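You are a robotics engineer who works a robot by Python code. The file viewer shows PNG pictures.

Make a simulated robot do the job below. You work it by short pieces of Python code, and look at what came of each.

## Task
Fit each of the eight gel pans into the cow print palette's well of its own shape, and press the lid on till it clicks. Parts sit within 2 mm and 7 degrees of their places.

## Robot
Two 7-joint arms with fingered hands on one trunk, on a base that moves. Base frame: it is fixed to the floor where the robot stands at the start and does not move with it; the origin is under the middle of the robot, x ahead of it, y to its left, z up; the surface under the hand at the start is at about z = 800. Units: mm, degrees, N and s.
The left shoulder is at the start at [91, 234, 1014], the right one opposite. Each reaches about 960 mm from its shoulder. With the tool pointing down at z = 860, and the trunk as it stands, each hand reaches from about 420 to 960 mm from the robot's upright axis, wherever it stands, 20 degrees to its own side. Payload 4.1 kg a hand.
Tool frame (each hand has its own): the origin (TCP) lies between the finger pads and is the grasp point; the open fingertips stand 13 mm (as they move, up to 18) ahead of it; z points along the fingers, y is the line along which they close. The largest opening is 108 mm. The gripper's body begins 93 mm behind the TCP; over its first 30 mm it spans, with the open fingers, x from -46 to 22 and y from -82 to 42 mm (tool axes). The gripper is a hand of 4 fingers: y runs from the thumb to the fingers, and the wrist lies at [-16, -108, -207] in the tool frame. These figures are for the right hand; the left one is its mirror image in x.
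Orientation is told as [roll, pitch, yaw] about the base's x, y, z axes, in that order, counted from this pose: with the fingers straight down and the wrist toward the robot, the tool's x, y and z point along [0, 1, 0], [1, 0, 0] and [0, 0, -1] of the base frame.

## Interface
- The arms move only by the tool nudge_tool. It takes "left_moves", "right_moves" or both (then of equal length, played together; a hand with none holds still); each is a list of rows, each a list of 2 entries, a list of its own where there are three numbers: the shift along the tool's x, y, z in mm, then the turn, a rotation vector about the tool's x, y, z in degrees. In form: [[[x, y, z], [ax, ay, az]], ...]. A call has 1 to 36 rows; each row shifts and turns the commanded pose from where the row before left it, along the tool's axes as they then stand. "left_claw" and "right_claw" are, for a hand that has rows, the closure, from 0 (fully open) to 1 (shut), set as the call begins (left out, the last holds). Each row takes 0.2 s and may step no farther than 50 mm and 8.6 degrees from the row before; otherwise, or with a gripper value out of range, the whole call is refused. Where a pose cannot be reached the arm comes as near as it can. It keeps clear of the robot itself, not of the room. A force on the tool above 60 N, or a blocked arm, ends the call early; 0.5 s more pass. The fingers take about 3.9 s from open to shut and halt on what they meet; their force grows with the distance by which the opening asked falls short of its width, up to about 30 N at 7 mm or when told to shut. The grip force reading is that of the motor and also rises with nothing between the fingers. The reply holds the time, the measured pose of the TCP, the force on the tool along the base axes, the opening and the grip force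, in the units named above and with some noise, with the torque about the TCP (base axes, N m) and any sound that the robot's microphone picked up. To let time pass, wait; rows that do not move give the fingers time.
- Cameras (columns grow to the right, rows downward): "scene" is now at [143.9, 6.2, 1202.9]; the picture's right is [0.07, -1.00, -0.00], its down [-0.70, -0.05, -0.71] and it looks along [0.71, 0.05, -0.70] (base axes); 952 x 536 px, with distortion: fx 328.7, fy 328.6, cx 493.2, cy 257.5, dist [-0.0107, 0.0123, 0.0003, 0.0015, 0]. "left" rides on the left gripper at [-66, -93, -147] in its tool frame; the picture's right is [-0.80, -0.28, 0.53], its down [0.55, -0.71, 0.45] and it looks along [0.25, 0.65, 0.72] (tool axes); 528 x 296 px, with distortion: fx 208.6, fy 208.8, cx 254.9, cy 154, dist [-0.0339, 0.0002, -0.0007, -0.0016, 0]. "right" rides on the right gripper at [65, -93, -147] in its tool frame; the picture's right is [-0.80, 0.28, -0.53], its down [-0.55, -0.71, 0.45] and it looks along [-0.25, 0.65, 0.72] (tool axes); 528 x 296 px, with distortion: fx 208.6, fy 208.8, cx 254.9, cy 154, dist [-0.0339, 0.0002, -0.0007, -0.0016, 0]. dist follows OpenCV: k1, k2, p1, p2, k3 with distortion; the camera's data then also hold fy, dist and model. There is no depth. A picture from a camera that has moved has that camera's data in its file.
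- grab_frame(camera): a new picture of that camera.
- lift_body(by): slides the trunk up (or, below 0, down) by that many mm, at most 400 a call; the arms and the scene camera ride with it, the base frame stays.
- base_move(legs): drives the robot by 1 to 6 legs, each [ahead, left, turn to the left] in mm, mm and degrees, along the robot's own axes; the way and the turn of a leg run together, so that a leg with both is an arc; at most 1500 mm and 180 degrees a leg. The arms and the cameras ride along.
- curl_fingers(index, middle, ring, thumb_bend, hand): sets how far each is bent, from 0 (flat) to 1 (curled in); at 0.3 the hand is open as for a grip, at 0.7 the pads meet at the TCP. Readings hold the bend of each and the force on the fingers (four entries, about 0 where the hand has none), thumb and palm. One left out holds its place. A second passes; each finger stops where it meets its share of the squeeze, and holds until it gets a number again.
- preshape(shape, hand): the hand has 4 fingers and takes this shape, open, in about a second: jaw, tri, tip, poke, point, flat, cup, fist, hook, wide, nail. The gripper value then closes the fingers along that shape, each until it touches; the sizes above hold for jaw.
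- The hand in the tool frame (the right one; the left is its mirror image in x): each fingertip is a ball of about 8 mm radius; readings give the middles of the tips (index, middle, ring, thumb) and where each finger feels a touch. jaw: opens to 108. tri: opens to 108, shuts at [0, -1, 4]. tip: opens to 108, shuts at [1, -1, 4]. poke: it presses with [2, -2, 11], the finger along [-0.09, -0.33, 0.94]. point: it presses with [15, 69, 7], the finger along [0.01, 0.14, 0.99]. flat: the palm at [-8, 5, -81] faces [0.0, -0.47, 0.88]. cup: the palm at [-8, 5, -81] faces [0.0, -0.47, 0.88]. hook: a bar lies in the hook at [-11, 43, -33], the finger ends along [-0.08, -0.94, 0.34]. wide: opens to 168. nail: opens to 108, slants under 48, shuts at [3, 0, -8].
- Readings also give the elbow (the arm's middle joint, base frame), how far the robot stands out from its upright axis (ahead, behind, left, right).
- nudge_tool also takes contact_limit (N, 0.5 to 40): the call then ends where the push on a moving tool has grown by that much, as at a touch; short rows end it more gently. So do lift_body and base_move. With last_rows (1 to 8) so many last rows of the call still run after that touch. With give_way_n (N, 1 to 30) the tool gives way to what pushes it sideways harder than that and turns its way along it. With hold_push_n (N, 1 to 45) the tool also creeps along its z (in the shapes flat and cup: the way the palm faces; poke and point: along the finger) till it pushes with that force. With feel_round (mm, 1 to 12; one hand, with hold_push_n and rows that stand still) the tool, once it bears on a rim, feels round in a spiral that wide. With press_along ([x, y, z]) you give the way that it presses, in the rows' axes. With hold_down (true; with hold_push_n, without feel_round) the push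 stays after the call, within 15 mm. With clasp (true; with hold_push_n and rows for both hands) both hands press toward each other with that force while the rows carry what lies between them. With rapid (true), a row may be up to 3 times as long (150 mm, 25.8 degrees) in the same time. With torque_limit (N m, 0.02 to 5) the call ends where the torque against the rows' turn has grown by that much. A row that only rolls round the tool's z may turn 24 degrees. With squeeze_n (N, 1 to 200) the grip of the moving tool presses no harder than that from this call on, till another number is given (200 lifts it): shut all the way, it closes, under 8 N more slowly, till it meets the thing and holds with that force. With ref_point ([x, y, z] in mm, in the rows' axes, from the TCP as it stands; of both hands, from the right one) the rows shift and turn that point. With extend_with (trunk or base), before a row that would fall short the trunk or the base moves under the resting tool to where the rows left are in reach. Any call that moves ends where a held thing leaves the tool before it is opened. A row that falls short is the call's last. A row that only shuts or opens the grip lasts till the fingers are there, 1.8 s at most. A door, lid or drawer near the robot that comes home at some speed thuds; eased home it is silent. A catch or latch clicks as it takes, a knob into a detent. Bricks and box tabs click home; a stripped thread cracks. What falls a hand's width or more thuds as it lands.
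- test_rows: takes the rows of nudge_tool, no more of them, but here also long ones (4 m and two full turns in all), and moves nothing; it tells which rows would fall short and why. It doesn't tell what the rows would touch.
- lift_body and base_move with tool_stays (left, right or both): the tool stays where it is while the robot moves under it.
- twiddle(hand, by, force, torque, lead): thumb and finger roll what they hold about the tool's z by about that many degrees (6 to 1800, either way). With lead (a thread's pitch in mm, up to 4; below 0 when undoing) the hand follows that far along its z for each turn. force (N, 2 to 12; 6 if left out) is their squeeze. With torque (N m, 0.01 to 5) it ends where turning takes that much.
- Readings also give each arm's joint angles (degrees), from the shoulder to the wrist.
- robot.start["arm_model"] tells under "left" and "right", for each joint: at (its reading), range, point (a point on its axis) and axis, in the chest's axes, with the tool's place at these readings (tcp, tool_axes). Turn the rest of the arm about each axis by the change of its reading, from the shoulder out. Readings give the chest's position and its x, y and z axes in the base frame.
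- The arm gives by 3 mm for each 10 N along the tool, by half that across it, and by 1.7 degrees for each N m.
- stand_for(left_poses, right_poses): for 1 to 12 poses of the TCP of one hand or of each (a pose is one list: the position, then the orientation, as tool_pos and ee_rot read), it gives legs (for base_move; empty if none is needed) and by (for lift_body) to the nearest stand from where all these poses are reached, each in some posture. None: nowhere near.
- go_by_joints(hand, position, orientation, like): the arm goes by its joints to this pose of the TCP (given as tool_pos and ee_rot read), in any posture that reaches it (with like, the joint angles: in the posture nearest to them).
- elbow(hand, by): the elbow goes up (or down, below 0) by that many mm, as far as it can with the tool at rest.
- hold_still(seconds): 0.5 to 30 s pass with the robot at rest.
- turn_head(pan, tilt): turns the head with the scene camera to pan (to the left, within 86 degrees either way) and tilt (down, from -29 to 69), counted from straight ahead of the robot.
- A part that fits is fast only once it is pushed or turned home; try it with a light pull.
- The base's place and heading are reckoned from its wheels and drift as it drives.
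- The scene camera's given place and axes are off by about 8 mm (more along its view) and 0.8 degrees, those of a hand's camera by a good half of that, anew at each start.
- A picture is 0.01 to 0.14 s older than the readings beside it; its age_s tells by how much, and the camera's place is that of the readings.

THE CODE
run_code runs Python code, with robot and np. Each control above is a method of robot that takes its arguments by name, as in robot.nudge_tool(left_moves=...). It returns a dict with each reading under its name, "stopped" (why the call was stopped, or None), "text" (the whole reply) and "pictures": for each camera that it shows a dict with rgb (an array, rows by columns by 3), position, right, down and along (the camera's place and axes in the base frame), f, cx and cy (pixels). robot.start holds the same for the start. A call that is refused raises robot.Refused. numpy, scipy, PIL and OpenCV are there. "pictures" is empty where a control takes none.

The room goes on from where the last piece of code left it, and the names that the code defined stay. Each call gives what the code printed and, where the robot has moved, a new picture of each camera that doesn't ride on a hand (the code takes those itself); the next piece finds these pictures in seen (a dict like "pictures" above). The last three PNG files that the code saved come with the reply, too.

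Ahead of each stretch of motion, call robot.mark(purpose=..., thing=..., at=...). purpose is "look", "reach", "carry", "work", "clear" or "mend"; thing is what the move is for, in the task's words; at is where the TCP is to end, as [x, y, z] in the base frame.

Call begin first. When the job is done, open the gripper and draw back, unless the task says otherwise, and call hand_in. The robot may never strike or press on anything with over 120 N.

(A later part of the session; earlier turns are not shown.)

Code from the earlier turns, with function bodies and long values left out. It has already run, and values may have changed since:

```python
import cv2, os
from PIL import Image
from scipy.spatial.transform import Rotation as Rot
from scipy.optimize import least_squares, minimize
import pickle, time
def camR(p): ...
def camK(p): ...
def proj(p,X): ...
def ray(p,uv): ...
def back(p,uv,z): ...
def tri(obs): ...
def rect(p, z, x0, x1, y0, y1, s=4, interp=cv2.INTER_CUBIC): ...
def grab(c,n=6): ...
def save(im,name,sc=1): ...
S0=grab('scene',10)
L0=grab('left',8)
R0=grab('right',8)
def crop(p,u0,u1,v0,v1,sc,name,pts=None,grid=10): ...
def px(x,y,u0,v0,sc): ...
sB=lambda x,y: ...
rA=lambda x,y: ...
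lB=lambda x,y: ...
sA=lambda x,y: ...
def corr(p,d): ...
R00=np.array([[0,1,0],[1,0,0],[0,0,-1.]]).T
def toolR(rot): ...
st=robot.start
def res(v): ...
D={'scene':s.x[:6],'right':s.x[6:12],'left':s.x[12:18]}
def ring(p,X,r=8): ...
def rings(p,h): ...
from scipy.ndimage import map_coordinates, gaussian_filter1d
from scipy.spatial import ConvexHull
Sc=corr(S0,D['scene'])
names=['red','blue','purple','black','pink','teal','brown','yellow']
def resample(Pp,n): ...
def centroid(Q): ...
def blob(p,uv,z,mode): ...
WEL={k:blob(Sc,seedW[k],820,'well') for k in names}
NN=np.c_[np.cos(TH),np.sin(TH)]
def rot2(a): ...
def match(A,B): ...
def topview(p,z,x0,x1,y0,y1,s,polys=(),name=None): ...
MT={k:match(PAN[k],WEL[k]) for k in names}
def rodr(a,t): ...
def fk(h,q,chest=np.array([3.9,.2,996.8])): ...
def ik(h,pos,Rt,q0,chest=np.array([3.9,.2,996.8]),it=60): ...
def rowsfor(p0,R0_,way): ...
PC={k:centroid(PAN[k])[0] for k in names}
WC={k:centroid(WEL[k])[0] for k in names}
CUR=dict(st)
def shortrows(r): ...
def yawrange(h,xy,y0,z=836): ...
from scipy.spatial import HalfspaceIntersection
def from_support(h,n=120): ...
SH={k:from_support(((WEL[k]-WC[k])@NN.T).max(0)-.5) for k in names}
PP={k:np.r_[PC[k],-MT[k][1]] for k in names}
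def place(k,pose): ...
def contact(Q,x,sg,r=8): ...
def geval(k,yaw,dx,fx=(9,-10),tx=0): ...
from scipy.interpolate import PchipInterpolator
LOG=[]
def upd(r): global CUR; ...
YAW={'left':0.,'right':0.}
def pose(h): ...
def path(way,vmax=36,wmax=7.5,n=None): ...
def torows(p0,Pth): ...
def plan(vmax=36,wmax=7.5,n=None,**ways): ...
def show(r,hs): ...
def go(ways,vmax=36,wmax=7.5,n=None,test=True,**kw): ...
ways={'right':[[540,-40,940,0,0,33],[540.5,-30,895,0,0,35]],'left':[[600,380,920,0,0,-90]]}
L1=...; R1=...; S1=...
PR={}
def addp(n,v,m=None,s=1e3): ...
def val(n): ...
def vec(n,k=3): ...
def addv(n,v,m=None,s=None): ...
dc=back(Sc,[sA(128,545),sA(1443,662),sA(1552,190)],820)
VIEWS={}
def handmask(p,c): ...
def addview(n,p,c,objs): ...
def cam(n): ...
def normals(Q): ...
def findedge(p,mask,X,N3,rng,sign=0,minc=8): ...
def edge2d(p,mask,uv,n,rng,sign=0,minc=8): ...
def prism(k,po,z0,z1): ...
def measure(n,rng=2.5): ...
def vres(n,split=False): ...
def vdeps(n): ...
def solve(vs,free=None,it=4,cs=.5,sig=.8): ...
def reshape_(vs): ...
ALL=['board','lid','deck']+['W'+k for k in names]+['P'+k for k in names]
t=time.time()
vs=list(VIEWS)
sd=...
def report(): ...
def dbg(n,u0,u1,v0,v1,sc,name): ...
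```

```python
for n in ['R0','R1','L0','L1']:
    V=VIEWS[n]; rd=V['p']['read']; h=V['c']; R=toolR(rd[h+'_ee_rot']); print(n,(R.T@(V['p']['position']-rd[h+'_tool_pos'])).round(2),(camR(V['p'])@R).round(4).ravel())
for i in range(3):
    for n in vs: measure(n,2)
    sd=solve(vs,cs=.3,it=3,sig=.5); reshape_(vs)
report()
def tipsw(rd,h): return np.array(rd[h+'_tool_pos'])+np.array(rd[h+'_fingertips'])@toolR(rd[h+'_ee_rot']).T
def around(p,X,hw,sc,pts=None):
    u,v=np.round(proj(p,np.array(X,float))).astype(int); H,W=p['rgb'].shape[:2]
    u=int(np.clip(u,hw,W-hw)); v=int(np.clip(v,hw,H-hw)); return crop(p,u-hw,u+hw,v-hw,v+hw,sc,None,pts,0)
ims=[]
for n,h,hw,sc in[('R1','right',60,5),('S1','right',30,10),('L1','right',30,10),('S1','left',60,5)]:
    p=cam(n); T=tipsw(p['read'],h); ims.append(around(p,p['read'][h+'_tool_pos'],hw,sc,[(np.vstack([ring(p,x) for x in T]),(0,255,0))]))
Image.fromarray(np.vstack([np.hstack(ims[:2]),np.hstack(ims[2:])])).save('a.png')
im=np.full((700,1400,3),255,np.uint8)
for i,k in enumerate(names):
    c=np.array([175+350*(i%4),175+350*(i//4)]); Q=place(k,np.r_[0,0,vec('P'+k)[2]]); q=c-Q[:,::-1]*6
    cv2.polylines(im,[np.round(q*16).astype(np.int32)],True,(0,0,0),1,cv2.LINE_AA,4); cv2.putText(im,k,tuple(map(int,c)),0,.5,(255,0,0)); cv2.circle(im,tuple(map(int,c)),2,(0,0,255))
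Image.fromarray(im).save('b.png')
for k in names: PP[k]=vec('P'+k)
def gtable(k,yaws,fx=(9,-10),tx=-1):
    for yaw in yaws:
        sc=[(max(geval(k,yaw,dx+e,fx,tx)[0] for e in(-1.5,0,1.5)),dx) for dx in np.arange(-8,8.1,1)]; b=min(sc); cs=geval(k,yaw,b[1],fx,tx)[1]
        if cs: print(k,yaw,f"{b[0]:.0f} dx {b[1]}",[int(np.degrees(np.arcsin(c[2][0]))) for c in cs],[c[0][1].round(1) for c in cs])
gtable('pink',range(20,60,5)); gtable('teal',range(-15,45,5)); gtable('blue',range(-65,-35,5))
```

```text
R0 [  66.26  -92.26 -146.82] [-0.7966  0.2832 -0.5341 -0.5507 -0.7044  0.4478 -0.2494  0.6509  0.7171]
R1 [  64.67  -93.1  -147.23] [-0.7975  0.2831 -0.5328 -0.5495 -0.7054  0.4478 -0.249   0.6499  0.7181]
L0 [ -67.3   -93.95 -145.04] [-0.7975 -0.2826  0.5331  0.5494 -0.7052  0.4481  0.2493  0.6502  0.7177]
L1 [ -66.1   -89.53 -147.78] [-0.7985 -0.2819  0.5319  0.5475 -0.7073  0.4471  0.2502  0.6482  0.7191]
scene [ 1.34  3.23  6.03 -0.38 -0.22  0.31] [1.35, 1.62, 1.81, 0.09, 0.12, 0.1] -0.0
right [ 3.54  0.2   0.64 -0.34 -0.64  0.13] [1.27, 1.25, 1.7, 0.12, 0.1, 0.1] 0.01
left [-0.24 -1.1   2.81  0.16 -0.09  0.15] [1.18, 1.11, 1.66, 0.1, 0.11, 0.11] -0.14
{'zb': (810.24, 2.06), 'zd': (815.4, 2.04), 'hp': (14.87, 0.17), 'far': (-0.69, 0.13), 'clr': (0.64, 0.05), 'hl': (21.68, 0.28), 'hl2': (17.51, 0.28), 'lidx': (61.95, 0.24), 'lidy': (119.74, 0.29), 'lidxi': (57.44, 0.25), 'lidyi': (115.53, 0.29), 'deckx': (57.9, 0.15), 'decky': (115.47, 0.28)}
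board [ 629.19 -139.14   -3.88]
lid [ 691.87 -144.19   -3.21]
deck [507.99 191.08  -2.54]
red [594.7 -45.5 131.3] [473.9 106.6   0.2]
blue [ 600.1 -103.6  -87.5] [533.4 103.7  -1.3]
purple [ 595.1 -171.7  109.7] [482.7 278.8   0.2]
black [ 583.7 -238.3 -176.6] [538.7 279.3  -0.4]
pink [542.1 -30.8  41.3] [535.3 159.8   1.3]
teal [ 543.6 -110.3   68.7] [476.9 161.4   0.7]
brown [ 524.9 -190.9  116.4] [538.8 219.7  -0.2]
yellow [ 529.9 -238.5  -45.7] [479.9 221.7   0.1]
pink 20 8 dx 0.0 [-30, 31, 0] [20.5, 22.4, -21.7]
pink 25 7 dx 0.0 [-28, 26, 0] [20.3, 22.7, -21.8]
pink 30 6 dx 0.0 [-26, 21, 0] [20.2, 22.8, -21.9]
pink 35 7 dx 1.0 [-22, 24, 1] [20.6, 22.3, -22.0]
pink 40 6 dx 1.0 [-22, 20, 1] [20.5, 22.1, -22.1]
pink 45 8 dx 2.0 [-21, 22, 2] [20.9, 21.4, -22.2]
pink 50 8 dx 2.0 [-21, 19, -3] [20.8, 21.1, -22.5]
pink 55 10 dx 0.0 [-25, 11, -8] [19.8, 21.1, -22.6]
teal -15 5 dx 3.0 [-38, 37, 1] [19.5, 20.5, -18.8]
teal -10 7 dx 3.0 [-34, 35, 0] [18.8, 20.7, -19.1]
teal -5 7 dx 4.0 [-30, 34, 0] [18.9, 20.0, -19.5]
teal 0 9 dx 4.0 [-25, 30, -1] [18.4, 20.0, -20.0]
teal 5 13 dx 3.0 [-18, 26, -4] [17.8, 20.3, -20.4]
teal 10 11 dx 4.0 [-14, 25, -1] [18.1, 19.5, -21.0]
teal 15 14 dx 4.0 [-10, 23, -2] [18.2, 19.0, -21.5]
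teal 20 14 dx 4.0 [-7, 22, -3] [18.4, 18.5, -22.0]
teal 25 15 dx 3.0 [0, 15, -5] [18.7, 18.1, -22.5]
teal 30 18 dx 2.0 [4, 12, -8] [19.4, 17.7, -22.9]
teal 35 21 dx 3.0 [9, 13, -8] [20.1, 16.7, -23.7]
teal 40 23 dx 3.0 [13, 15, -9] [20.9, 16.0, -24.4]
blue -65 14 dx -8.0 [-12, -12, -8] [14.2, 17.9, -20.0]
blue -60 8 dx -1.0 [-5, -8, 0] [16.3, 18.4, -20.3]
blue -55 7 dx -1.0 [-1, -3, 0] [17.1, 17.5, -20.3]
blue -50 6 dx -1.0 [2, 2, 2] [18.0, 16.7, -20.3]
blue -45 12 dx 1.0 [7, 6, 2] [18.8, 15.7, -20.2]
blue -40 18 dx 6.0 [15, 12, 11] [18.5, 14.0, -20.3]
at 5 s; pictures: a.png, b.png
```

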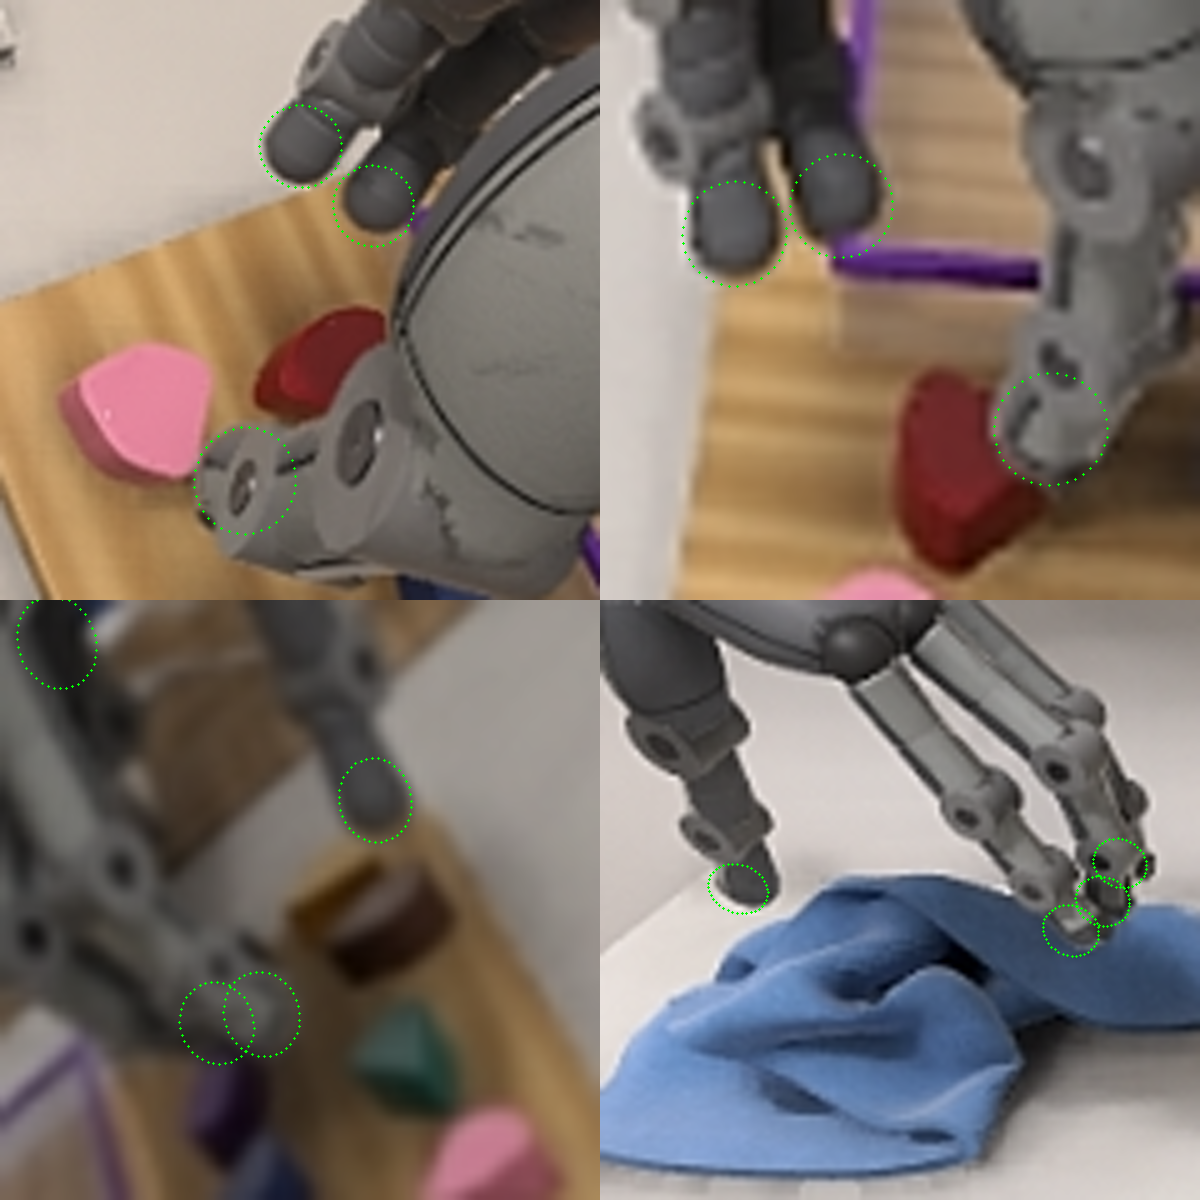

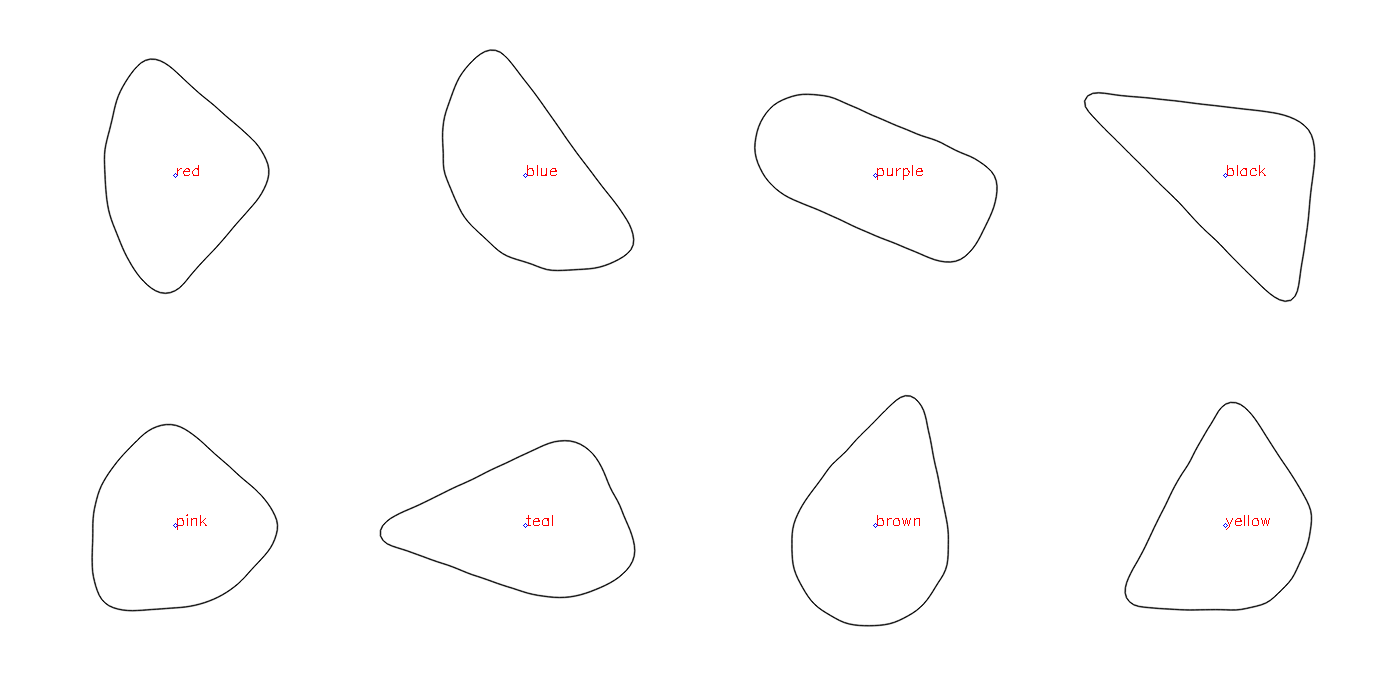

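```python
def orth(M): u,s_,vt=np.linalg.svd(M); return u@vt
MNT={'right':(np.array([65,-93,-147.]),orth(np.array([[-.7975,.2828,-.533],[-.5495,-.7053,.448],[-.2492,.650,.7179]]))),
     'left':(np.array([-66,-93,-147.]),orth(np.array([[-.7975,-.2828,.533],[.5495,-.7053,.448],[.2492,.650,.7179]])))}
def truepose(p,h):
    R=camR(p).T@MNT[h][1]; e=Rot.from_matrix(R@R00.T).as_euler('xyz',degrees=True); e[2]=YAW[h]+(e[2]-YAW[h]+180)%360-180
    return np.r_[p['position']-R@MNT[h][0],e]
TP={}; PIC={}; NV=[1]; OBJS=list(ALL)
def snap(n=2,add=True):
    for c in['scene','right','left']: PIC[c]=grab(c,n)
    rd=dict(CUR)
    for h in['left','right']: TP[h]=truepose(PIC[h],h); rd[h+'_tool_pos']=TP[h][:3]; rd[h+'_ee_rot']=TP[h][3:]; OFF[h]=TP[h]-rawpose(h)
    for c in PIC: PIC[c]['read']=rd
    if add:
        NV[0]+=1
        for c in PIC: addview(c[0].upper()+str(NV[0]),PIC[c],c,list(OBJS))
    print('view',NV[0],'true',{h:TP[h].round(2) for h in TP})
def rawpose(h):
    e=np.array(CUR[h+'_ee_rot'],float); e[2]=YAW[h]+(e[2]-YAW[h]+180)%360-180
    return np.r_[CUR[h+'_tool_pos'],e]
OFF={h:truepose(p,h)-rawpose(h) for h,p in[('right',R1),('left',L1)]}
def pose(h): return rawpose(h)+OFF[h]
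print(OFF)
def gpose(k,yaw,dx,z,h='right'):
    PP[k]=vec('P'+k); sx=1 if h=='right' else -1
    cs=geval(k,yaw,dx,(9*sx,-10*sx),-1*sx)[1]; yc=((cs[0][0][1]+cs[1][0][1])/2+cs[2][0][1])/2+.3
    return np.r_[PP[k][:2]+toolR([0,0,yaw])[:2,:2]@[-dx,yc],z,0,0,yaw]
G=gpose('pink',38,1,824.3); print(G)
robot.mark(purpose='reach',thing='pink gel pan',at=list(G[:3]))
r=go({'right':[G+[0,0,30,0,0,0],G]},vmax=18,right_claw=.62)
snap()
def last(): return [c+str(NV[0]) for c in'SRL']
def look(h,name='a.png',extra=None,tips=True):
    ims=[]; o='L' if h=='right' else 'R'
    for n,hw,sc in[(h[0].upper(),50,7),('S',25,14),(o,25,14)]:
        p=cam(n+str(NV[0])); T=tipsw(p['read'],h)[[0,1,3]]; pts=[(np.vstack([ring(p,x) for x in T]),(0,255,0))] if tips else []
        for X,col in(extra or []): pts.append((proj(p,X),col))
        ims.append(around(p,np.array(p['read'][h+'_tool_pos'])-[0,0,10],hw,sc,pts))
    Image.fromarray(np.hstack(ims)).save(name)
for n in last(): measure(n,2)
vs=list(VIEWS); sd=solve(vs,cs=.3,it=3,sig=.5); report()
look('right')
```

```text
{'right': array([ 0.0606548 , -0.33246821,  0.19000613,  0.00528307,  0.01774161,  0.00842532]), 'left': array([ 0.00998535, -3.06705947,  0.56630113, -0.03745055,  0.09863562,  0.13387283])}
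[542.7037816  -31.57967177 824.3          0.           0.          38.        ]
t 6.9 stopped None {"right joints allow a turn about the tool's z of": [330.0, -20.0]}
  right tool_pos=[544.4, -33.3, 822.3] ee_rot=[-0.3, 0.0, 38.1] wrist_force=[-0.3, 0.8, 0.3] moment=[0.0, -0.03, 0.01] gripper_width=41.3 grasp_force=0.0 finger forces=[0.0, 0.1, 0.1, 0.0, 0.0, 0.1] fingertips=[[11.1, 26.5, 4.1], [-9.3, 28.1, 4.1], [-27.3, -6.4, -59.9], [-1.8, -28.3, 3.3]] joint angles=[68.1, 47.7, -48.8, 113.8, -115.2, 77.6, -142.9]
view 2 true {'left': array([597.85, 380.21, 919.55,   0.13,   0.18, -90.04]), 'right': array([545.24, -32.81, 822.89,  -0.21,   0.09,  38.06])}
scene [ 1.25  3.04  6.31 -0.38 -0.21  0.31] [1.24, 1.57, 1.73, 0.08, 0.11, 0.09] 0.0
right [ 3.52 -0.2   0.61 -0.3  -0.61  0.12] [1.22, 1.18, 1.62, 0.1, 0.09, 0.09] 0.02
left [-0.05 -1.07  2.93  0.17 -0.13  0.17] [1.16, 1.07, 1.61, 0.09, 0.09, 0.1] -0.13
{'zb': (810.03, 2.02), 'zd': (815.24, 2.01), 'hp': (14.91, 0.14), 'far': (-0.73, 0.1), 'clr': (0.63, 0.05), 'hl': (21.84, 0.24), 'hl2': (17.52, 0.24), 'lidx': (61.93, 0.21), 'lidy': (119.74, 0.26), 'lidxi': (57.45, 0.22), 'lidyi': (115.61, 0.26), 'deckx': (57.96, 0.12), 'decky': (115.41, 0.24)}
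board [ 629.53 -139.19   -3.86]
lid [ 692.32 -144.24   -3.19]
deck [508.39 191.06  -2.53]
red [595.1 -45.5 131.3] [474.3 106.7   0.1]
blue [ 600.5 -103.7  -87.3] [533.8 103.7  -1.3]
purple [ 595.5 -171.8  109.7] [483.1 278.8   0.1]
black [ 584.2 -238.4 -176.5] [539.  279.3  -0.4]
pink [542.6 -30.8  40.9] [535.7 159.8   1.4]
teal [ 544.1 -110.3   68.7] [477.3 161.4   0.5]
brown [ 525.4 -191.   116.5] [539.2 219.7  -0.3]
yellow [ 530.4 -238.7  -45.8] [480.3 221.8   0. ]
at 7 s; pictures: scene
```

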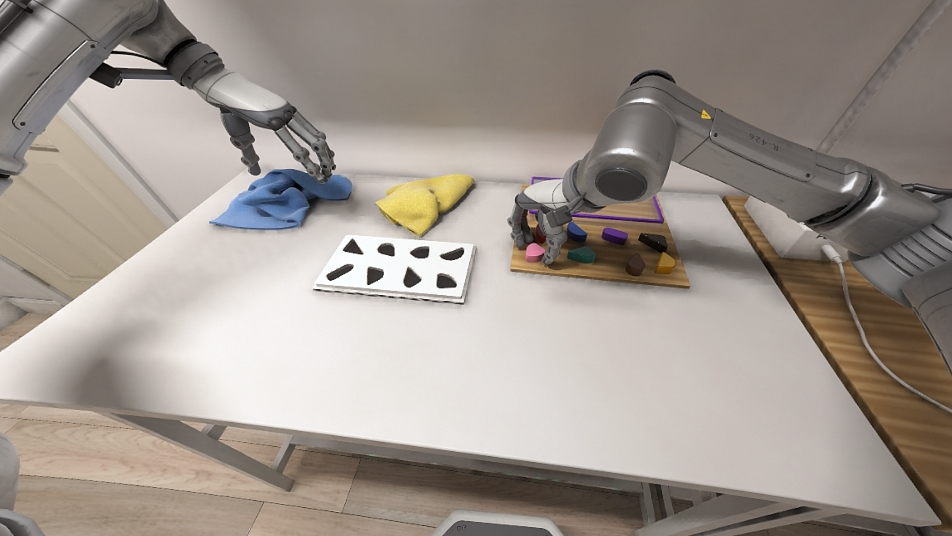

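View /workdir/runs/start0/a.png

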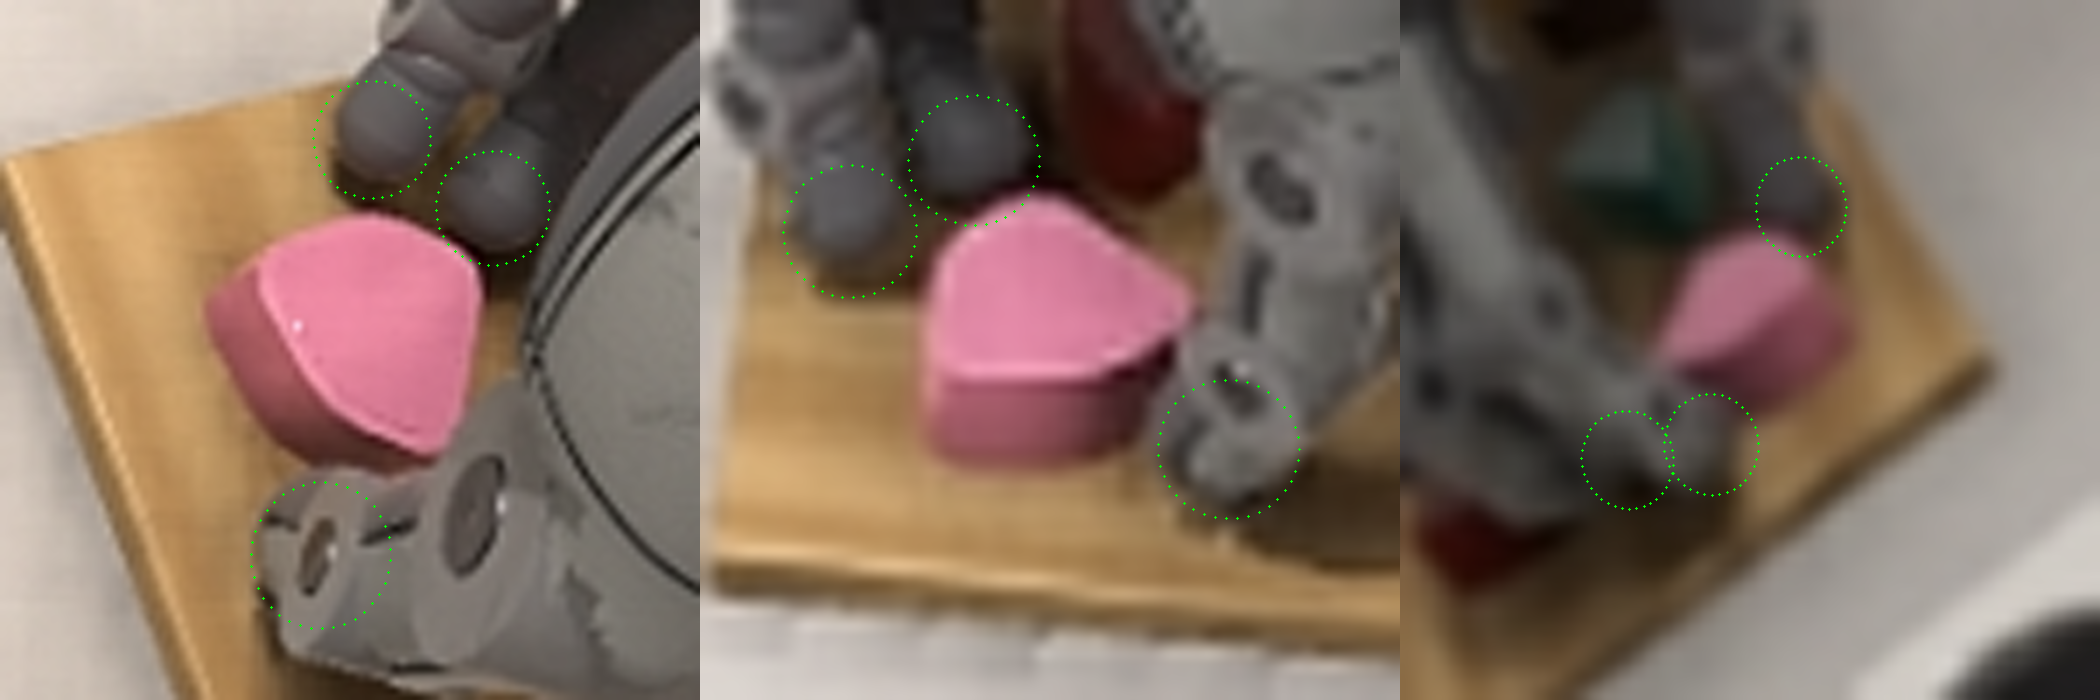

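```python
for l in [st]+LOG: print(l['time_s'],l['chest position'],l['left_tool_pos'],l['right_tool_pos'],l['robot x, y, heading'])
for n in VIEWS: print(n,VIEWS[n]['p']['position'],vec('v'+n+'_',6).round(2),len(vres(n)))
for i in range(3): print(truepose(grab('right',1),'right').round(2))
```

```text
0.0 [3.9, 0.2, 996.8] [612.3, 219.5, 1054.0] [529.0, -260.3, 1055.7] [3.1, -2.6, 0.0]
0.9 [3.9, 0.2, 996.8] [612.5, 219.1, 1054.1] [529.1, -260.7, 1055.8] [3.1, -2.6, 0.0]
5.2 [5.0, 1.7, 998.7] [597.4, 383.1, 919.5] [539.2, -27.8, 897.0] [3.1, -2.6, 0.0]
6.9 [5.2, 1.7, 998.7] [597.8, 383.2, 919.0] [544.4, -33.3, 822.3] [3.1, -2.6, 0.0]
S0 [ 143.9    6.2 1202.9] [-0.09  0.02 -0.11 -0.    0.01 -0.  ] 1443
R0 [ 437.  -194.3 1202.8] [ 0.14  0.19  0.14 -0.09 -0.08 -0.04] 890
L0 [ 518.6  152.2 1199.2] [-0.19 -0.15 -0.03  0.02 -0.04 -0.07] 487
S1 [ 144.1    7.8 1204.8] [ 0.07  0.02  0.14 -0.   -0.01  0.01] 1294
R1 [ 426.2  -27.9 1044.5] [ 0.16  0.19  0.36 -0.03  0.01  0.03] 879
L1 [ 531.1  472.6 1067.2] [-0.03  0.13  0.1  -0.01  0.02  0.06] 1071
S2 [ 144.3    7.8 1204.8] [ 0.04  0.01 -0.   -0.01 -0.01  0.  ] 1004
R2 [431.8 -38.4 969.8] [-0.16 -0.39 -0.49  0.09  0.01  0.03] 418
L2 [ 531.6  472.8 1066.7] [ 0.22 -0.02 -0.02  0.01  0.    0.03] 927
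[545.24 -32.81 822.89  -0.21   0.09  38.06]
[545.24 -32.81 822.89  -0.21   0.09  38.06]
[545.24 -32.81 822.89  -0.21   0.09  38.06]
at 7 s; pictures: none, as the robot has not moved
```

```python
Z=[[0,0,0],[0,0,0]]
robot.mark(purpose='reach',thing='pink gel pan',at=[543.7,-32,824])
r=upd(robot.nudge_tool(right_moves=[[[1.6,-.7,-1.2],[0,0,0]],Z,Z],right_claw=1,squeeze_n=7)); show(r,['right'])
OBJS.remove('Ppink')
snap(); look('right','g1.png',[(prism('pink',vec('Ppink'),val('zb'),val('zb')+val('hp'))[::3],(255,255,0))])
```

```text
t 8.0 stopped None {'left_mean force': [-0.1, 0.05, 0.07], 'right_mean force': [-0.01, -0.18, 0.45], 'right_touch': [[6.4, 12.6, 3.9], [-7.6, 13.6, 3.9], None, [-2.4, -15.1, 3.4]], "right joints allow a turn about the tool's z of": [330.0, -20.0]}
  right tool_pos=[543.1, -32.1, 824.8] ee_rot=[-0.3, 0.0, 38.1] wrist_force=[-0.3, -0.3, 0.4] moment=[-0.01, 0.0, 0.02] gripper_width=28.0 grasp_force=0.0 finger forces=[0.2, 0.3, 0.0, 0.0, 0.4, 0.0] fingertips=[[10.8, 17.6, 3.7], [-9.4, 20.5, 3.7], [-27.3, -6.4, -59.9], [-1.5, -22.8, 3.0]] joint angles=[68.3, 47.6, -48.8, 113.9, -115.1, 77.8, -142.7]
view 3 true {'left': array([597.86, 380.21, 919.56,   0.13,   0.18, -90.04]), 'right': array([543.1 , -30.14, 825.53,  -0.21,   0.07,  37.98])}
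at 8 s; pictures: scene
```

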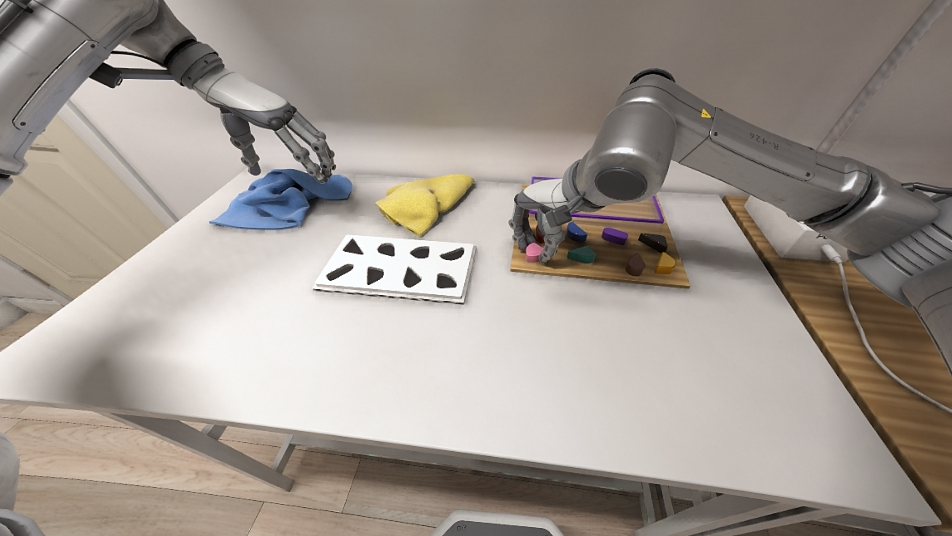

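```python
def look(h,name='a.png',extra=None,tips=True):
    ims=[]; o='L' if h=='right' else 'R'
    for n,hw,sc in[(h[0].upper(),45,7),('S',21,15),(o,21,15)]:
        p=cam(n+str(NV[0])); T=tipsw(p['read'],h)[[0,1,3]]; pts=[(np.vstack([ring(p,x) for x in T]),(0,255,0))] if tips else []
        for X,col in(extra or []): pts.append((proj(p,X),col))
        ims.append(around(p,np.array(p['read'][h+'_tool_pos'])-[0,0,10],hw,sc,pts))
    Image.fromarray(np.hstack(ims)).save(name)
r=upd(robot.nudge_tool(right_moves=[Z,Z])); show(r,['right'])
for n in last(): VIEWS.pop(n)
snap(); look('right','g1.png',[(prism('pink',vec('Ppink'),val('zb'),val('zb')+val('hp'))[::3],(255,255,0))])
```

```text
t 8.9 stopped None {'left_mean force': [-0.16, -0.16, -0.01], 'right_mean force': [-0.09, -0.05, 0.23], 'right_touch': [[7.3, 11.3, 4.2], [-7.8, 14.3, 4.6], None, [-1.4, -14.6, 2.4]], "right joints allow a turn about the tool's z of": [330.0, -20.0]}
  right tool_pos=[543.0, -32.1, 824.6] ee_rot=[-0.3, 0.0, 38.1] wrist_force=[0.3, 0.4, 0.2] moment=[-0.03, -0.02, 0.02] gripper_width=26.1 grasp_force=5.2 finger forces=[1.7, 2.1, 0.1, 0.1, 3.8, 0.0] fingertips=[[9.5, 16.7, 4.2], [-9.7, 19.3, 3.6], [-27.5, -6.6, -65.7], [-1.2, -21.8, 3.5]] joint angles=[68.3, 47.6, -48.8, 113.9, -115.1, 77.8, -142.7]
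view 4 true {'left': array([597.85, 380.21, 919.56,   0.13,   0.18, -90.04]), 'right': array([543.07, -30.16, 825.3 ,  -0.21,   0.08,  37.98])}
at 9 s; pictures: scene, g1.png
```

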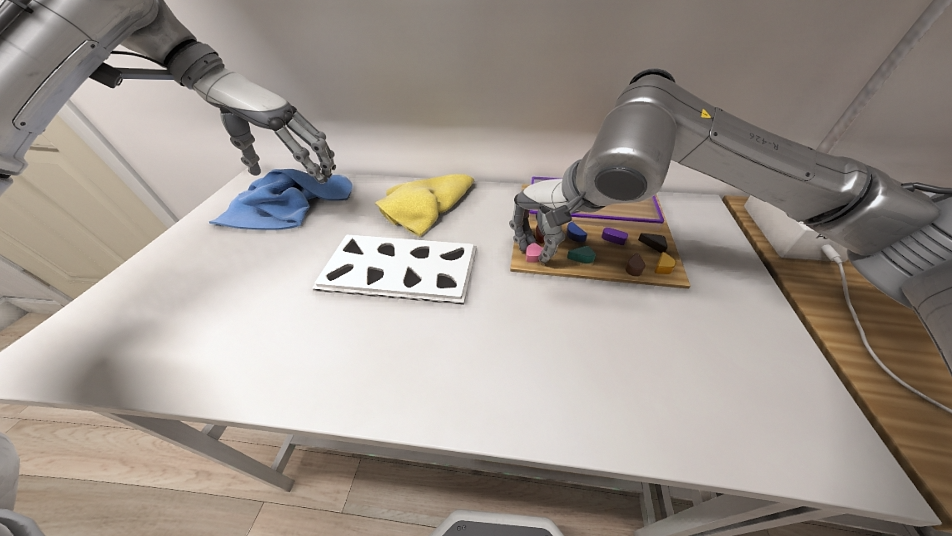

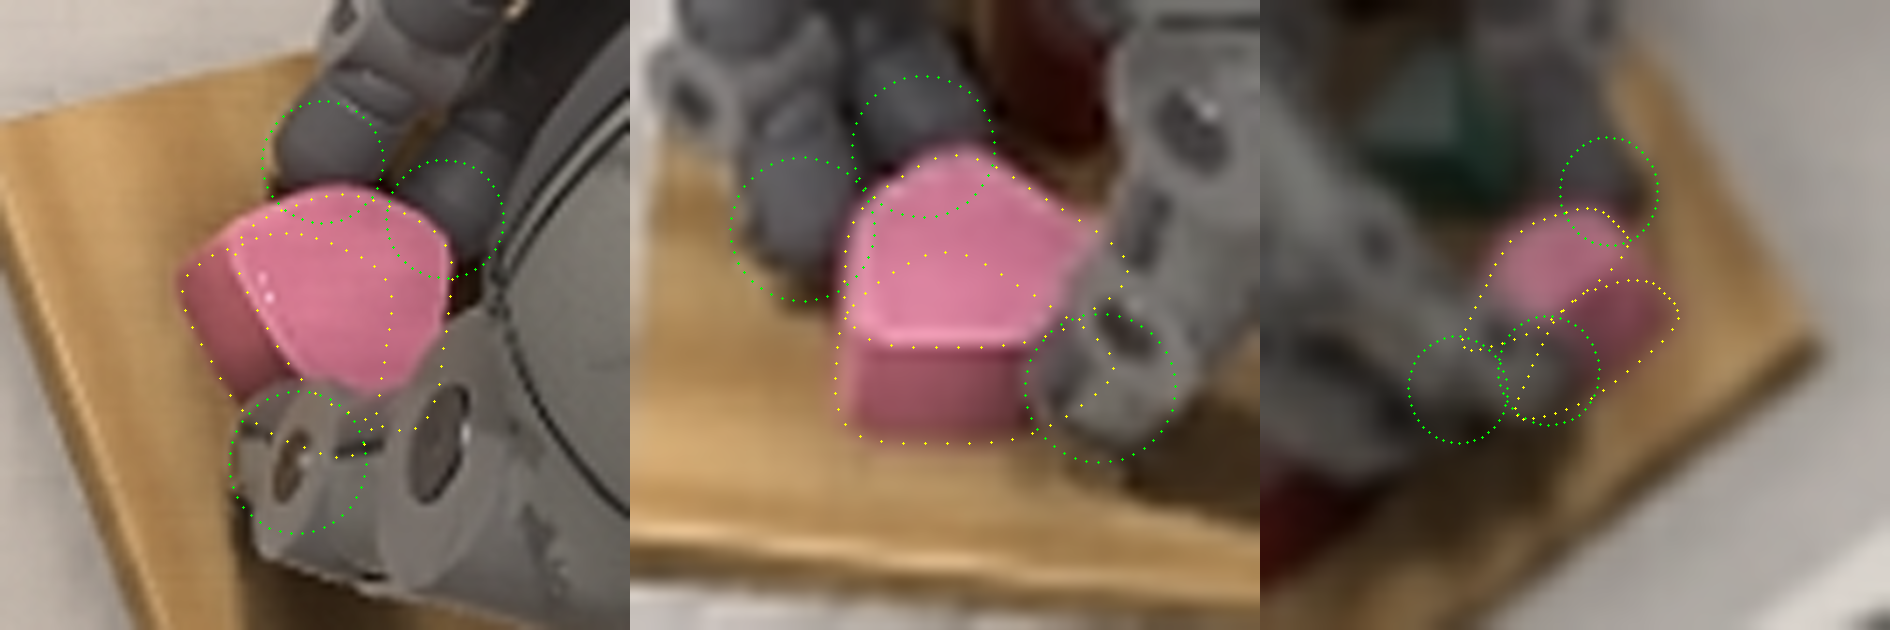

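```python
def Tm(pos,R): T=np.eye(4); T[:3,:3]=R; T[:3,3]=pos; return T
def Ttool(q): return Tm(q[:3],toolR(q[3:]))
def Tobj(q): return Tm(q[:3],(Rot.from_rotvec(np.radians([q[3],q[4],0]))*Rot.from_euler('z',q[5],degrees=True)).as_matrix())
def qobj(T):
    z=T[:3,2]; a=np.cross([0,0,1.],z); n=np.linalg.norm(a); rv=a/(n+1e-12)*np.arcsin(n); Rz=Rot.from_rotvec(-rv).as_matrix()@T[:3,:3]
    return np.r_[T[:3,3],np.degrees(rv[:2]),np.degrees(np.arctan2(Rz[1,0],Rz[0,0]))]
def qtool(T,yaw):
    e=Rot.from_matrix(T[:3,:3]@R00.T).as_euler('xyz',degrees=True); e[2]=yaw+(e[2]-yaw+180)%360-180; return np.r_[T[:3,3],e]
def spheres(rd,h,own):
    R=toolR(rd[h+'_ee_rot']); T=np.array(rd[h+'_tool_pos']); tp=np.array(rd[h+'_fingertips']); sx=1 if h=='right' else -1; segs=[]
    for i in range(2):
        base=np.array([tp[i,0],42,-75]); mid=(tp[i]+base)/2+[0,9,0]; segs+=[(tp[i],mid,7.5,11),(mid,base,11,12)]
    b=np.array([-2*sx,tp[3,1]-19,-45]); m=np.array([tp[3,0],tp[3,1]-10,-16]); segs+=[(tp[3],m,8,11.5),(m,b,11.5,16)]
    if not own:
        w=np.array([-16*sx,-108,-207]); segs+=[(b,np.array([-10*sx,-30,-100]),18,34),(np.array([-12*sx,15,-90]),w,36,45),(np.array([65*sx,-93,-147]),w,22,25)]
    C=np.vstack([np.linspace(a,b_,14) for a,b_,_,_ in segs]); r=np.concatenate([np.linspace(r0,r1,14) for _,_,r0,r1 in segs])
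    return T+C@R.T,r
def visible(p,X,sph):
    C,r=sph; d=p['position']-X; d/=np.linalg.norm(d,axis=1,keepdims=True); v=C[None]-X[:,None]; t=(v*d[:,None]).sum(2)
    return ~((np.linalg.norm(v-t[...,None]*d[:,None],axis=2)<r+.8)&(t>1)).any(1)
def fitpan(k,q0,ns,h,psig=(3,3,1,2,2,6),rngs=(4,3,2,1.5,1.5),verbose=True):
    q=np.array(q0,float); Q=SH[k]; N=normals(Q); cams={n:cam(n) for n in ns}; global FITPTS
    for rng in rngs:
        obs=[]; T=Tobj(q); FITPTS={}
        for n in ns:
            p=cams[n]; c=VIEWS[n]['c']; cl=(np.linalg.inv(T)@np.r_[p['position'],1])[:3]; f=((cl[:2]-Q)*N).sum(1)>0
            L=np.c_[Q,np.where(f,0,val('hp'))]; NN_=N; w=np.ones(len(Q))
            X=L@T[:3,:3].T+T[:3,3]; N3=np.c_[NN_,np.zeros(len(L))]@T[:3,:3].T
            m=np.zeros(p['rgb'].shape[:2],np.uint8)
            for o in VIEWS[n]['objs']:
                if o[0] in'PI' and o[1:]!=k:
                    Y=prism(o[1:],vec(o),val('zb'),val('zb')+16) if o[0]=='P' else prism(o[1:],vec('W'+o[1:]),val('zd'),val('zd')+10)
                    if np.linalg.norm(Y.mean(0)-p['position'])<np.linalg.norm(X.mean(0)-p['position']):
                        uv=proj(p,Y)
                        if np.abs(uv).max()<5000: cv2.fillConvexPoly(m,cv2.convexHull(np.round(uv).astype(np.int32)),1)
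            m=cv2.dilate(m,np.ones((3,3),np.uint8))
            uv,ok,sg,sc=findedge(p,m,X,N3,rng if c==h else max(1.3,rng*.6))
            for hh in['left','right']: ok&=visible(p,X,spheres(p['read'],hh,c==hh))
            if q[1]>60: ok&=X[:,2]>val('zd')-.3
            FITPTS[n]=uv[ok]
            if ok.sum(): obs.append((p['position'],ray(p,uv[ok]),L[ok],NN_[ok],sc[ok],sg[ok]*val('bias_'+c),1. if c==h else .7))
        def res(v,pri=True):
            Ti=np.linalg.inv(Tobj(v)); out=[]
            for C,d,L,n_,sc,b,w in obs:
                C=Ti[:3,:3]@C+Ti[:3,3]; d=d@Ti[:3,:3].T; x=C[:2]+d[:,:2]*((L[:,2]-C[2])/d[:,2])[:,None]; out.append((((x-L[:,:2])*n_).sum(1)*sc-b)*w)
            if not pri: return out
            r=np.concatenate(out); r=np.sign(r)*.3*np.sqrt(np.log1p((r/.3)**2))/.5 if rng<2.5 else np.sign(r)*np.sqrt(np.log1p(r**2))
            return np.r_[r,(v-q0)/psig]
        s_=least_squares(res,q,x_scale=1,diff_step=None); q=s_.x
    if verbose: print('fit',k,q.round(2),'sd',np.sqrt(np.diag(np.linalg.inv(s_.jac.T@s_.jac))).round(2),[(len(x),round(float(np.median(np.abs(x))),2)) for x in res(q,False)])
    return q
def panpts(k,q): T=Tobj(q); return prism(k,np.zeros(3),0,val('hp'))[::3]@T[:3,:3].T+T[:3,3]
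def wellpts(k): Q=SH[k]+val('clr')*normals(SH[k]); po=vec('W'+k); return np.c_[Q@rot2(po[2]).T+po[:2],np.full(len(Q),val('zd'))][::2]
def reg(glob=False):
    global sd
    for rng in(2.5,1.8):
        for n in last(): measure(n,rng)
        solve(last(),free=lambda k:k[0]=='v',cs=.3,it=3,sig=.5)
    if glob: sd=solve([n for n in VIEWS if 'E' in VIEWS[n]],cs=.3,it=2,sig=.5)
    print('reg',[(n,vec('v'+n+'_',6).round(2).tolist(),len(vres(n)),round(float(np.median(np.abs(np.r_[vres(n),0]))),2)) for n in last()])
def wellq(k,dz): w=vec('W'+k); return np.r_[w[:2],val('zd')+dz,0,0,w[2]]
reg()
k='pink';h='right'
q=fitpan(k,np.r_[vec('P'+k)[:2],val('zb'),0,0,vec('P'+k)[2]],last(),h)
HP=np.linalg.inv(Ttool(TP[h]))@Tobj(q)
H=qtool(Tobj(wellq(k,10))@np.linalg.inv(HP),0); print(H)
c=pose(h)
robot.mark(purpose='carry',thing='pink gel pan',at=list(H[:3]-[0,0,13]))
r=go({h:[c+[0,0,25,0,0,0],c+[-2,40,50,0,0,-8],H+[0,-25,30,0,0,4],H+[0,0,10,0,0,0],H]},vmax=30)
snap(); reg(True); report()
q=fitpan(k,qobj(Ttool(TP[h])@HP),last(),h); print('pred',qobj(Ttool(TP[h])@HP).round(2),'well',wellq(k,0).round(2))
look(h,'g1.png',[(panpts(k,q),(255,255,0)),(wellpts(k),(0,255,255))],False)
```

```text
reg [('S4', [0.04, 0.03, -0.01, -0.01, -0.01, 0.01], 974, 0.07), ('R4', [0.37, 1.08, 0.69, 0.01, 0.01, -0.03], 455, 0.09), ('L4', [0.23, -0.0, -0.02, 0.01, 0.0, 0.03], 928, 0.09)]
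fit pink [542.88 -30.82 810.17  -1.28  -2.39  40.37] sd [0.2  0.17 0.19 0.88 1.16 0.83] [(89, 0.11), (84, 0.08), (78, 0.07)]
[536.53400094 159.57295142 840.36591013   2.27409009   1.17723334  -1.00009288]
t 11.6 stopped None {'right_touch': [[7.2, 12.3, 3.7], [-8.2, 13.9, 4.3], None, [-1.2, -15.3, 3.2]], "right joints allow a turn about the tool's z of": [100.0, -70.0]}
  right tool_pos=[534.8, 156.7, 840.3] ee_rot=[2.5, 1.3, -0.8] wrist_force=[-0.2, -0.1, 0.6] moment=[0.03, 0.01, 0.01] gripper_width=24.9 grasp_force=6.7 finger forces=[2.5, 3.4, 0.1, 0.0, 5.7, 0.0] fingertips=[[9.7, 16.6, 3.7], [-8.5, 19.4, 4.1], [-27.8, -5.7, -71.2], [-1.2, -21.8, 3.5]] joint angles=[91.3, 17.1, -62.8, 94.0, -124.6, 99.2, -89.9]
view 5 true {'left': array([598.17, 378.67, 920.69,   0.1 ,   0.08, -90.11]), 'right': array([535.44, 156.89, 840.14,   2.46,   1.25,  -0.83])}
reg [('S5', [-0.04, 0.0, -0.09, -0.01, 0.02, 0.02], 1028, 0.08), ('R5', [0.47, 0.52, 0.35, -0.09, 0.0, 0.02], 457, 0.13), ('L5', [0.73, 0.65, -0.12, -0.12, 0.05, 0.03], 725, 0.1)]
scene [ 1.52  2.16  6.04 -0.42 -0.23  0.31] [1.1, 1.49, 1.66, 0.07, 0.09, 0.08] 0.01
right [ 4.43  0.03  0.78 -0.29 -0.66  0.13] [1.12, 1.07, 1.57, 0.08, 0.07, 0.08] 0.02
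left [-0.17 -1.08  2.58  0.15 -0.13  0.18] [1.14, 1.04, 1.55, 0.07, 0.07, 0.08] -0.13
{'zb': (810.59, 1.99), 'zd': (815.85, 1.98), 'hp': (14.89, 0.11), 'far': (-0.76, 0.08), 'clr': (0.64, 0.03), 'hl': (21.92, 0.21), 'hl2': (17.47, 0.2), 'lidx': (61.87, 0.18), 'lidy': (119.66, 0.23), 'lidxi': (57.37, 0.19), 'lidyi': (115.56, 0.23), 'deckx': (57.98, 0.1), 'decky': (115.47, 0.19)}
board [ 629.72 -139.09   -3.82]
lid [ 692.48 -144.15   -3.17]
deck [508.63 191.1   -2.53]
red [595.4 -45.5 131.3] [474.6 106.7   0.2]
blue [ 600.7 -103.7  -87.2] [534.1 103.7  -1.2]
purple [ 595.8 -171.7  109.7] [483.3 278.8   0.1]
black [ 584.6 -238.3 -176.4] [539.2 279.3  -0.5]
pink [542.9 -30.8  40.9] [536.  159.8   1.4]
teal [ 544.4 -110.3   68.7] [477.6 161.4   0.6]
brown [ 525.7 -191.   116.4] [539.4 219.8  -0.6]
yellow [ 530.9 -238.9  -46.1] [480.6 221.8  -0. ]
fit pink [534.69 156.79 825.54   0.06  -0.43   1.68] sd [0.21 0.2  0.21 0.99 1.29 0.9 ] [(47, 0.08), (84, 0.1), (98, 0.14)]
pred [534.58 157.2  825.02   0.19   0.07   1.53] well [535.96 159.81 815.85   0.     0.     1.42]
at 12 s; pictures: scene, g1.png
```

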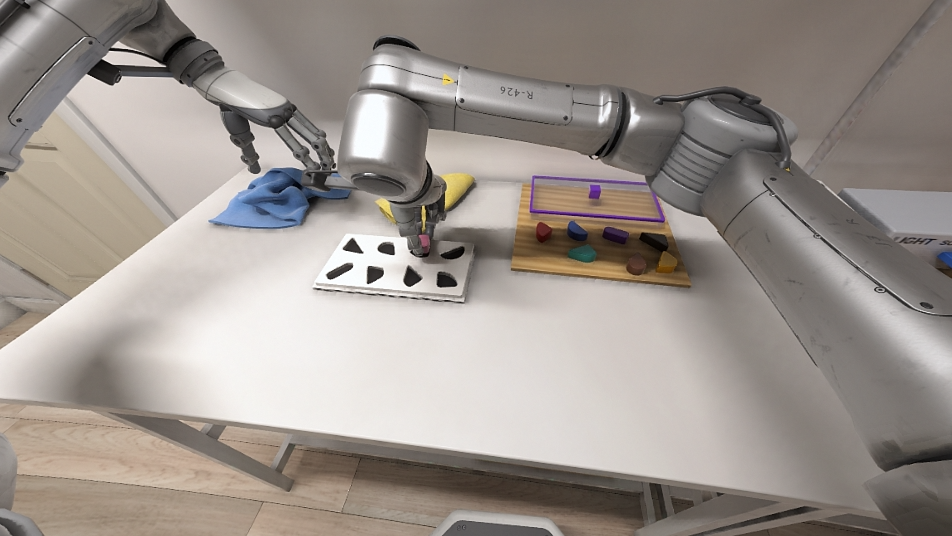

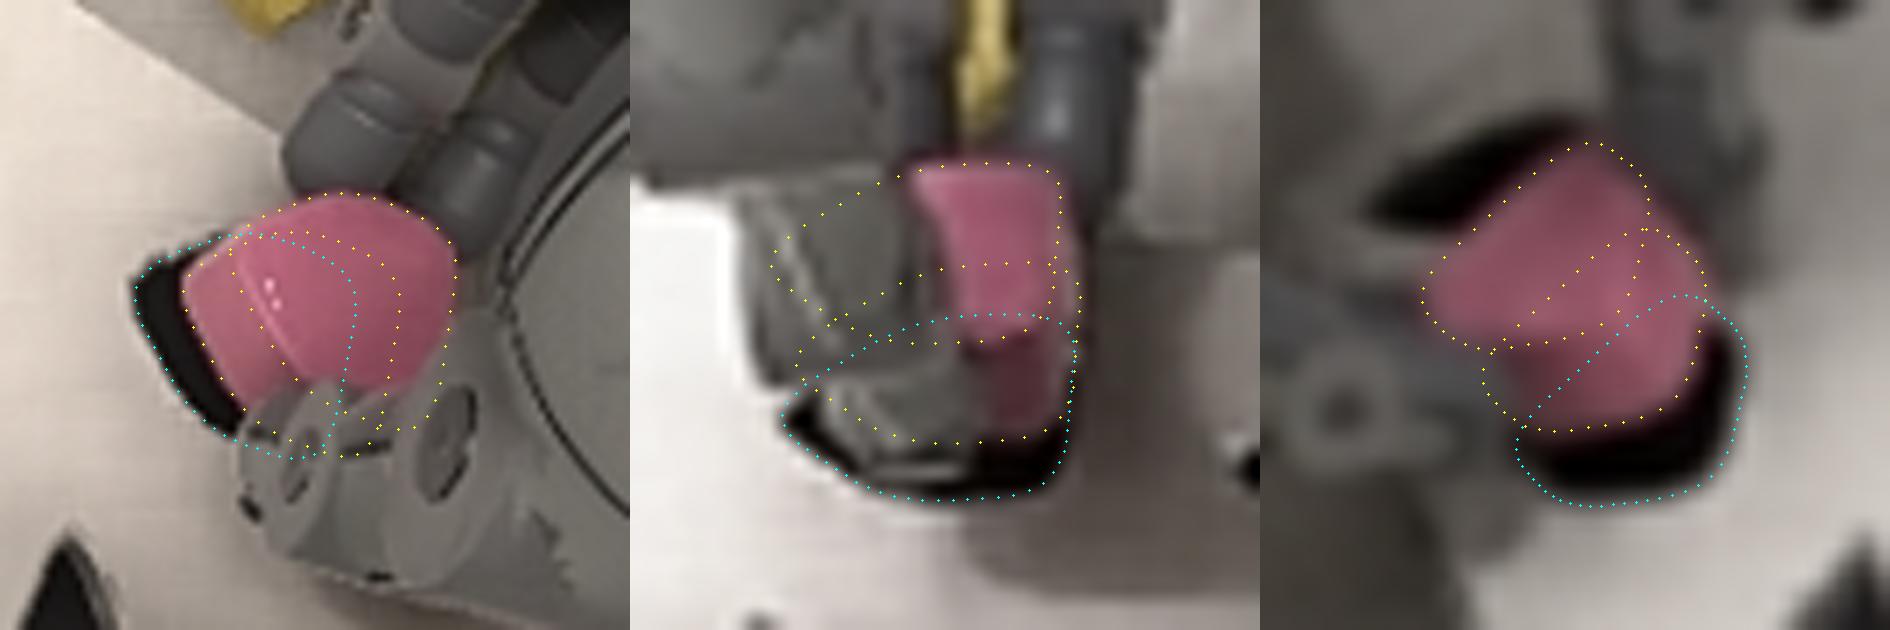

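```python
def addview(n,p,c,objs):
    VIEWS[n]=dict(p=p,c=c,objs=objs,mask=handmask(p,c)); addv('v'+n+'_',np.zeros(6),np.zeros(6),[.3]*3+[.05]*3 if c=='scene' else [1.]*3+[.12]*3)
for n,V in VIEWS.items():
    for i in range(6): PR[f'v{n}_{i}'][2]=([.3]*3+[.05]*3 if V['c']=='scene' else [1.]*3+[.12]*3)[i]
def relrows(h,q,targets):
    T0=Ttool(pose(h)); HP_=np.linalg.inv(T0)@Tobj(q); Ts=[Tobj(t)@np.linalg.inv(HP_) for t in targets]
    return rowsfor(T0[:3,3],T0[:3,:3],[(T[:3,3],T[:3,:3]) for T in Ts])
def align(h,k,q,dz=2):
    global HP
    HP=np.linalg.inv(Ttool(TP[h]))@Tobj(q); t=wellq(k,dz); d=t-q
    r=upd(robot.nudge_tool(**{h+'_moves':relrows(h,q,[q+d*[.6,.6,.25,.6,.6,.6],q+d*[1,1,.65,1,1,1],t])})); show(r,[h])
def check(h,k,name='g1.png',glob=False,**kw):
    snap(); reg(glob); q=fitpan(k,qobj(Ttool(TP[h])@HP),last(),h,**kw); print('pan - well',(q-wellq(k,0)).round(2))
    look(h,name,[(panpts(k,q),(255,255,0)),(wellpts(k),(0,255,255))],False); return q
align(h,k,q); q=check(h,k)
```

```text
t 12.7 stopped None {'right_touch': [[6.8, 12.3, 4.1], [-8.1, 14.4, 4.1], None, [-0.1, -15.0, 3.7]], "right joints allow a turn about the tool's z of": [100.0, -70.0]}
  right tool_pos=[536.7, 160.0, 830.6] ee_rot=[2.5, 1.3, -0.8] wrist_force=[0.2, -0.4, 0.2] moment=[0.02, 0.03, -0.03] gripper_width=24.9 grasp_force=7.7 finger forces=[2.5, 3.3, 0.0, 0.0, 5.8, 0.0] fingertips=[[9.7, 16.6, 3.7], [-8.5, 19.4, 4.1], [-27.8, -5.7, -71.2], [-1.2, -21.8, 3.5]] joint angles=[90.8, 16.5, -63.5, 93.4, -125.4, 98.5, -89.8]
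view 6 true {'left': array([598.18, 378.58, 920.68,   0.1 ,   0.08, -90.1 ]), 'right': array([536.91, 160.84, 830.44,   2.4 ,   1.29,  -0.76])}
reg [('S6', [-0.12, 0.0, -0.07, -0.0, 0.0, -0.0], 1002, 0.08), ('R6', [1.42, 0.31, -0.16, -0.03, -0.07, 0.07], 431, 0.16), ('L6', [1.05, 1.0, -0.3, -0.09, 0.02, 0.03], 755, 0.1)]
fit pink [536.7  159.52 815.78  -2.08   0.96   4.42] sd [0.25 0.31 0.31 1.41 1.34 1.04] [(46, 0.49), (65, 0.12), (59, 0.12)]
pan - well [ 0.74 -0.28 -0.07 -2.08  0.96  3.01]
at 13 s; pictures: scene, g1.png
```

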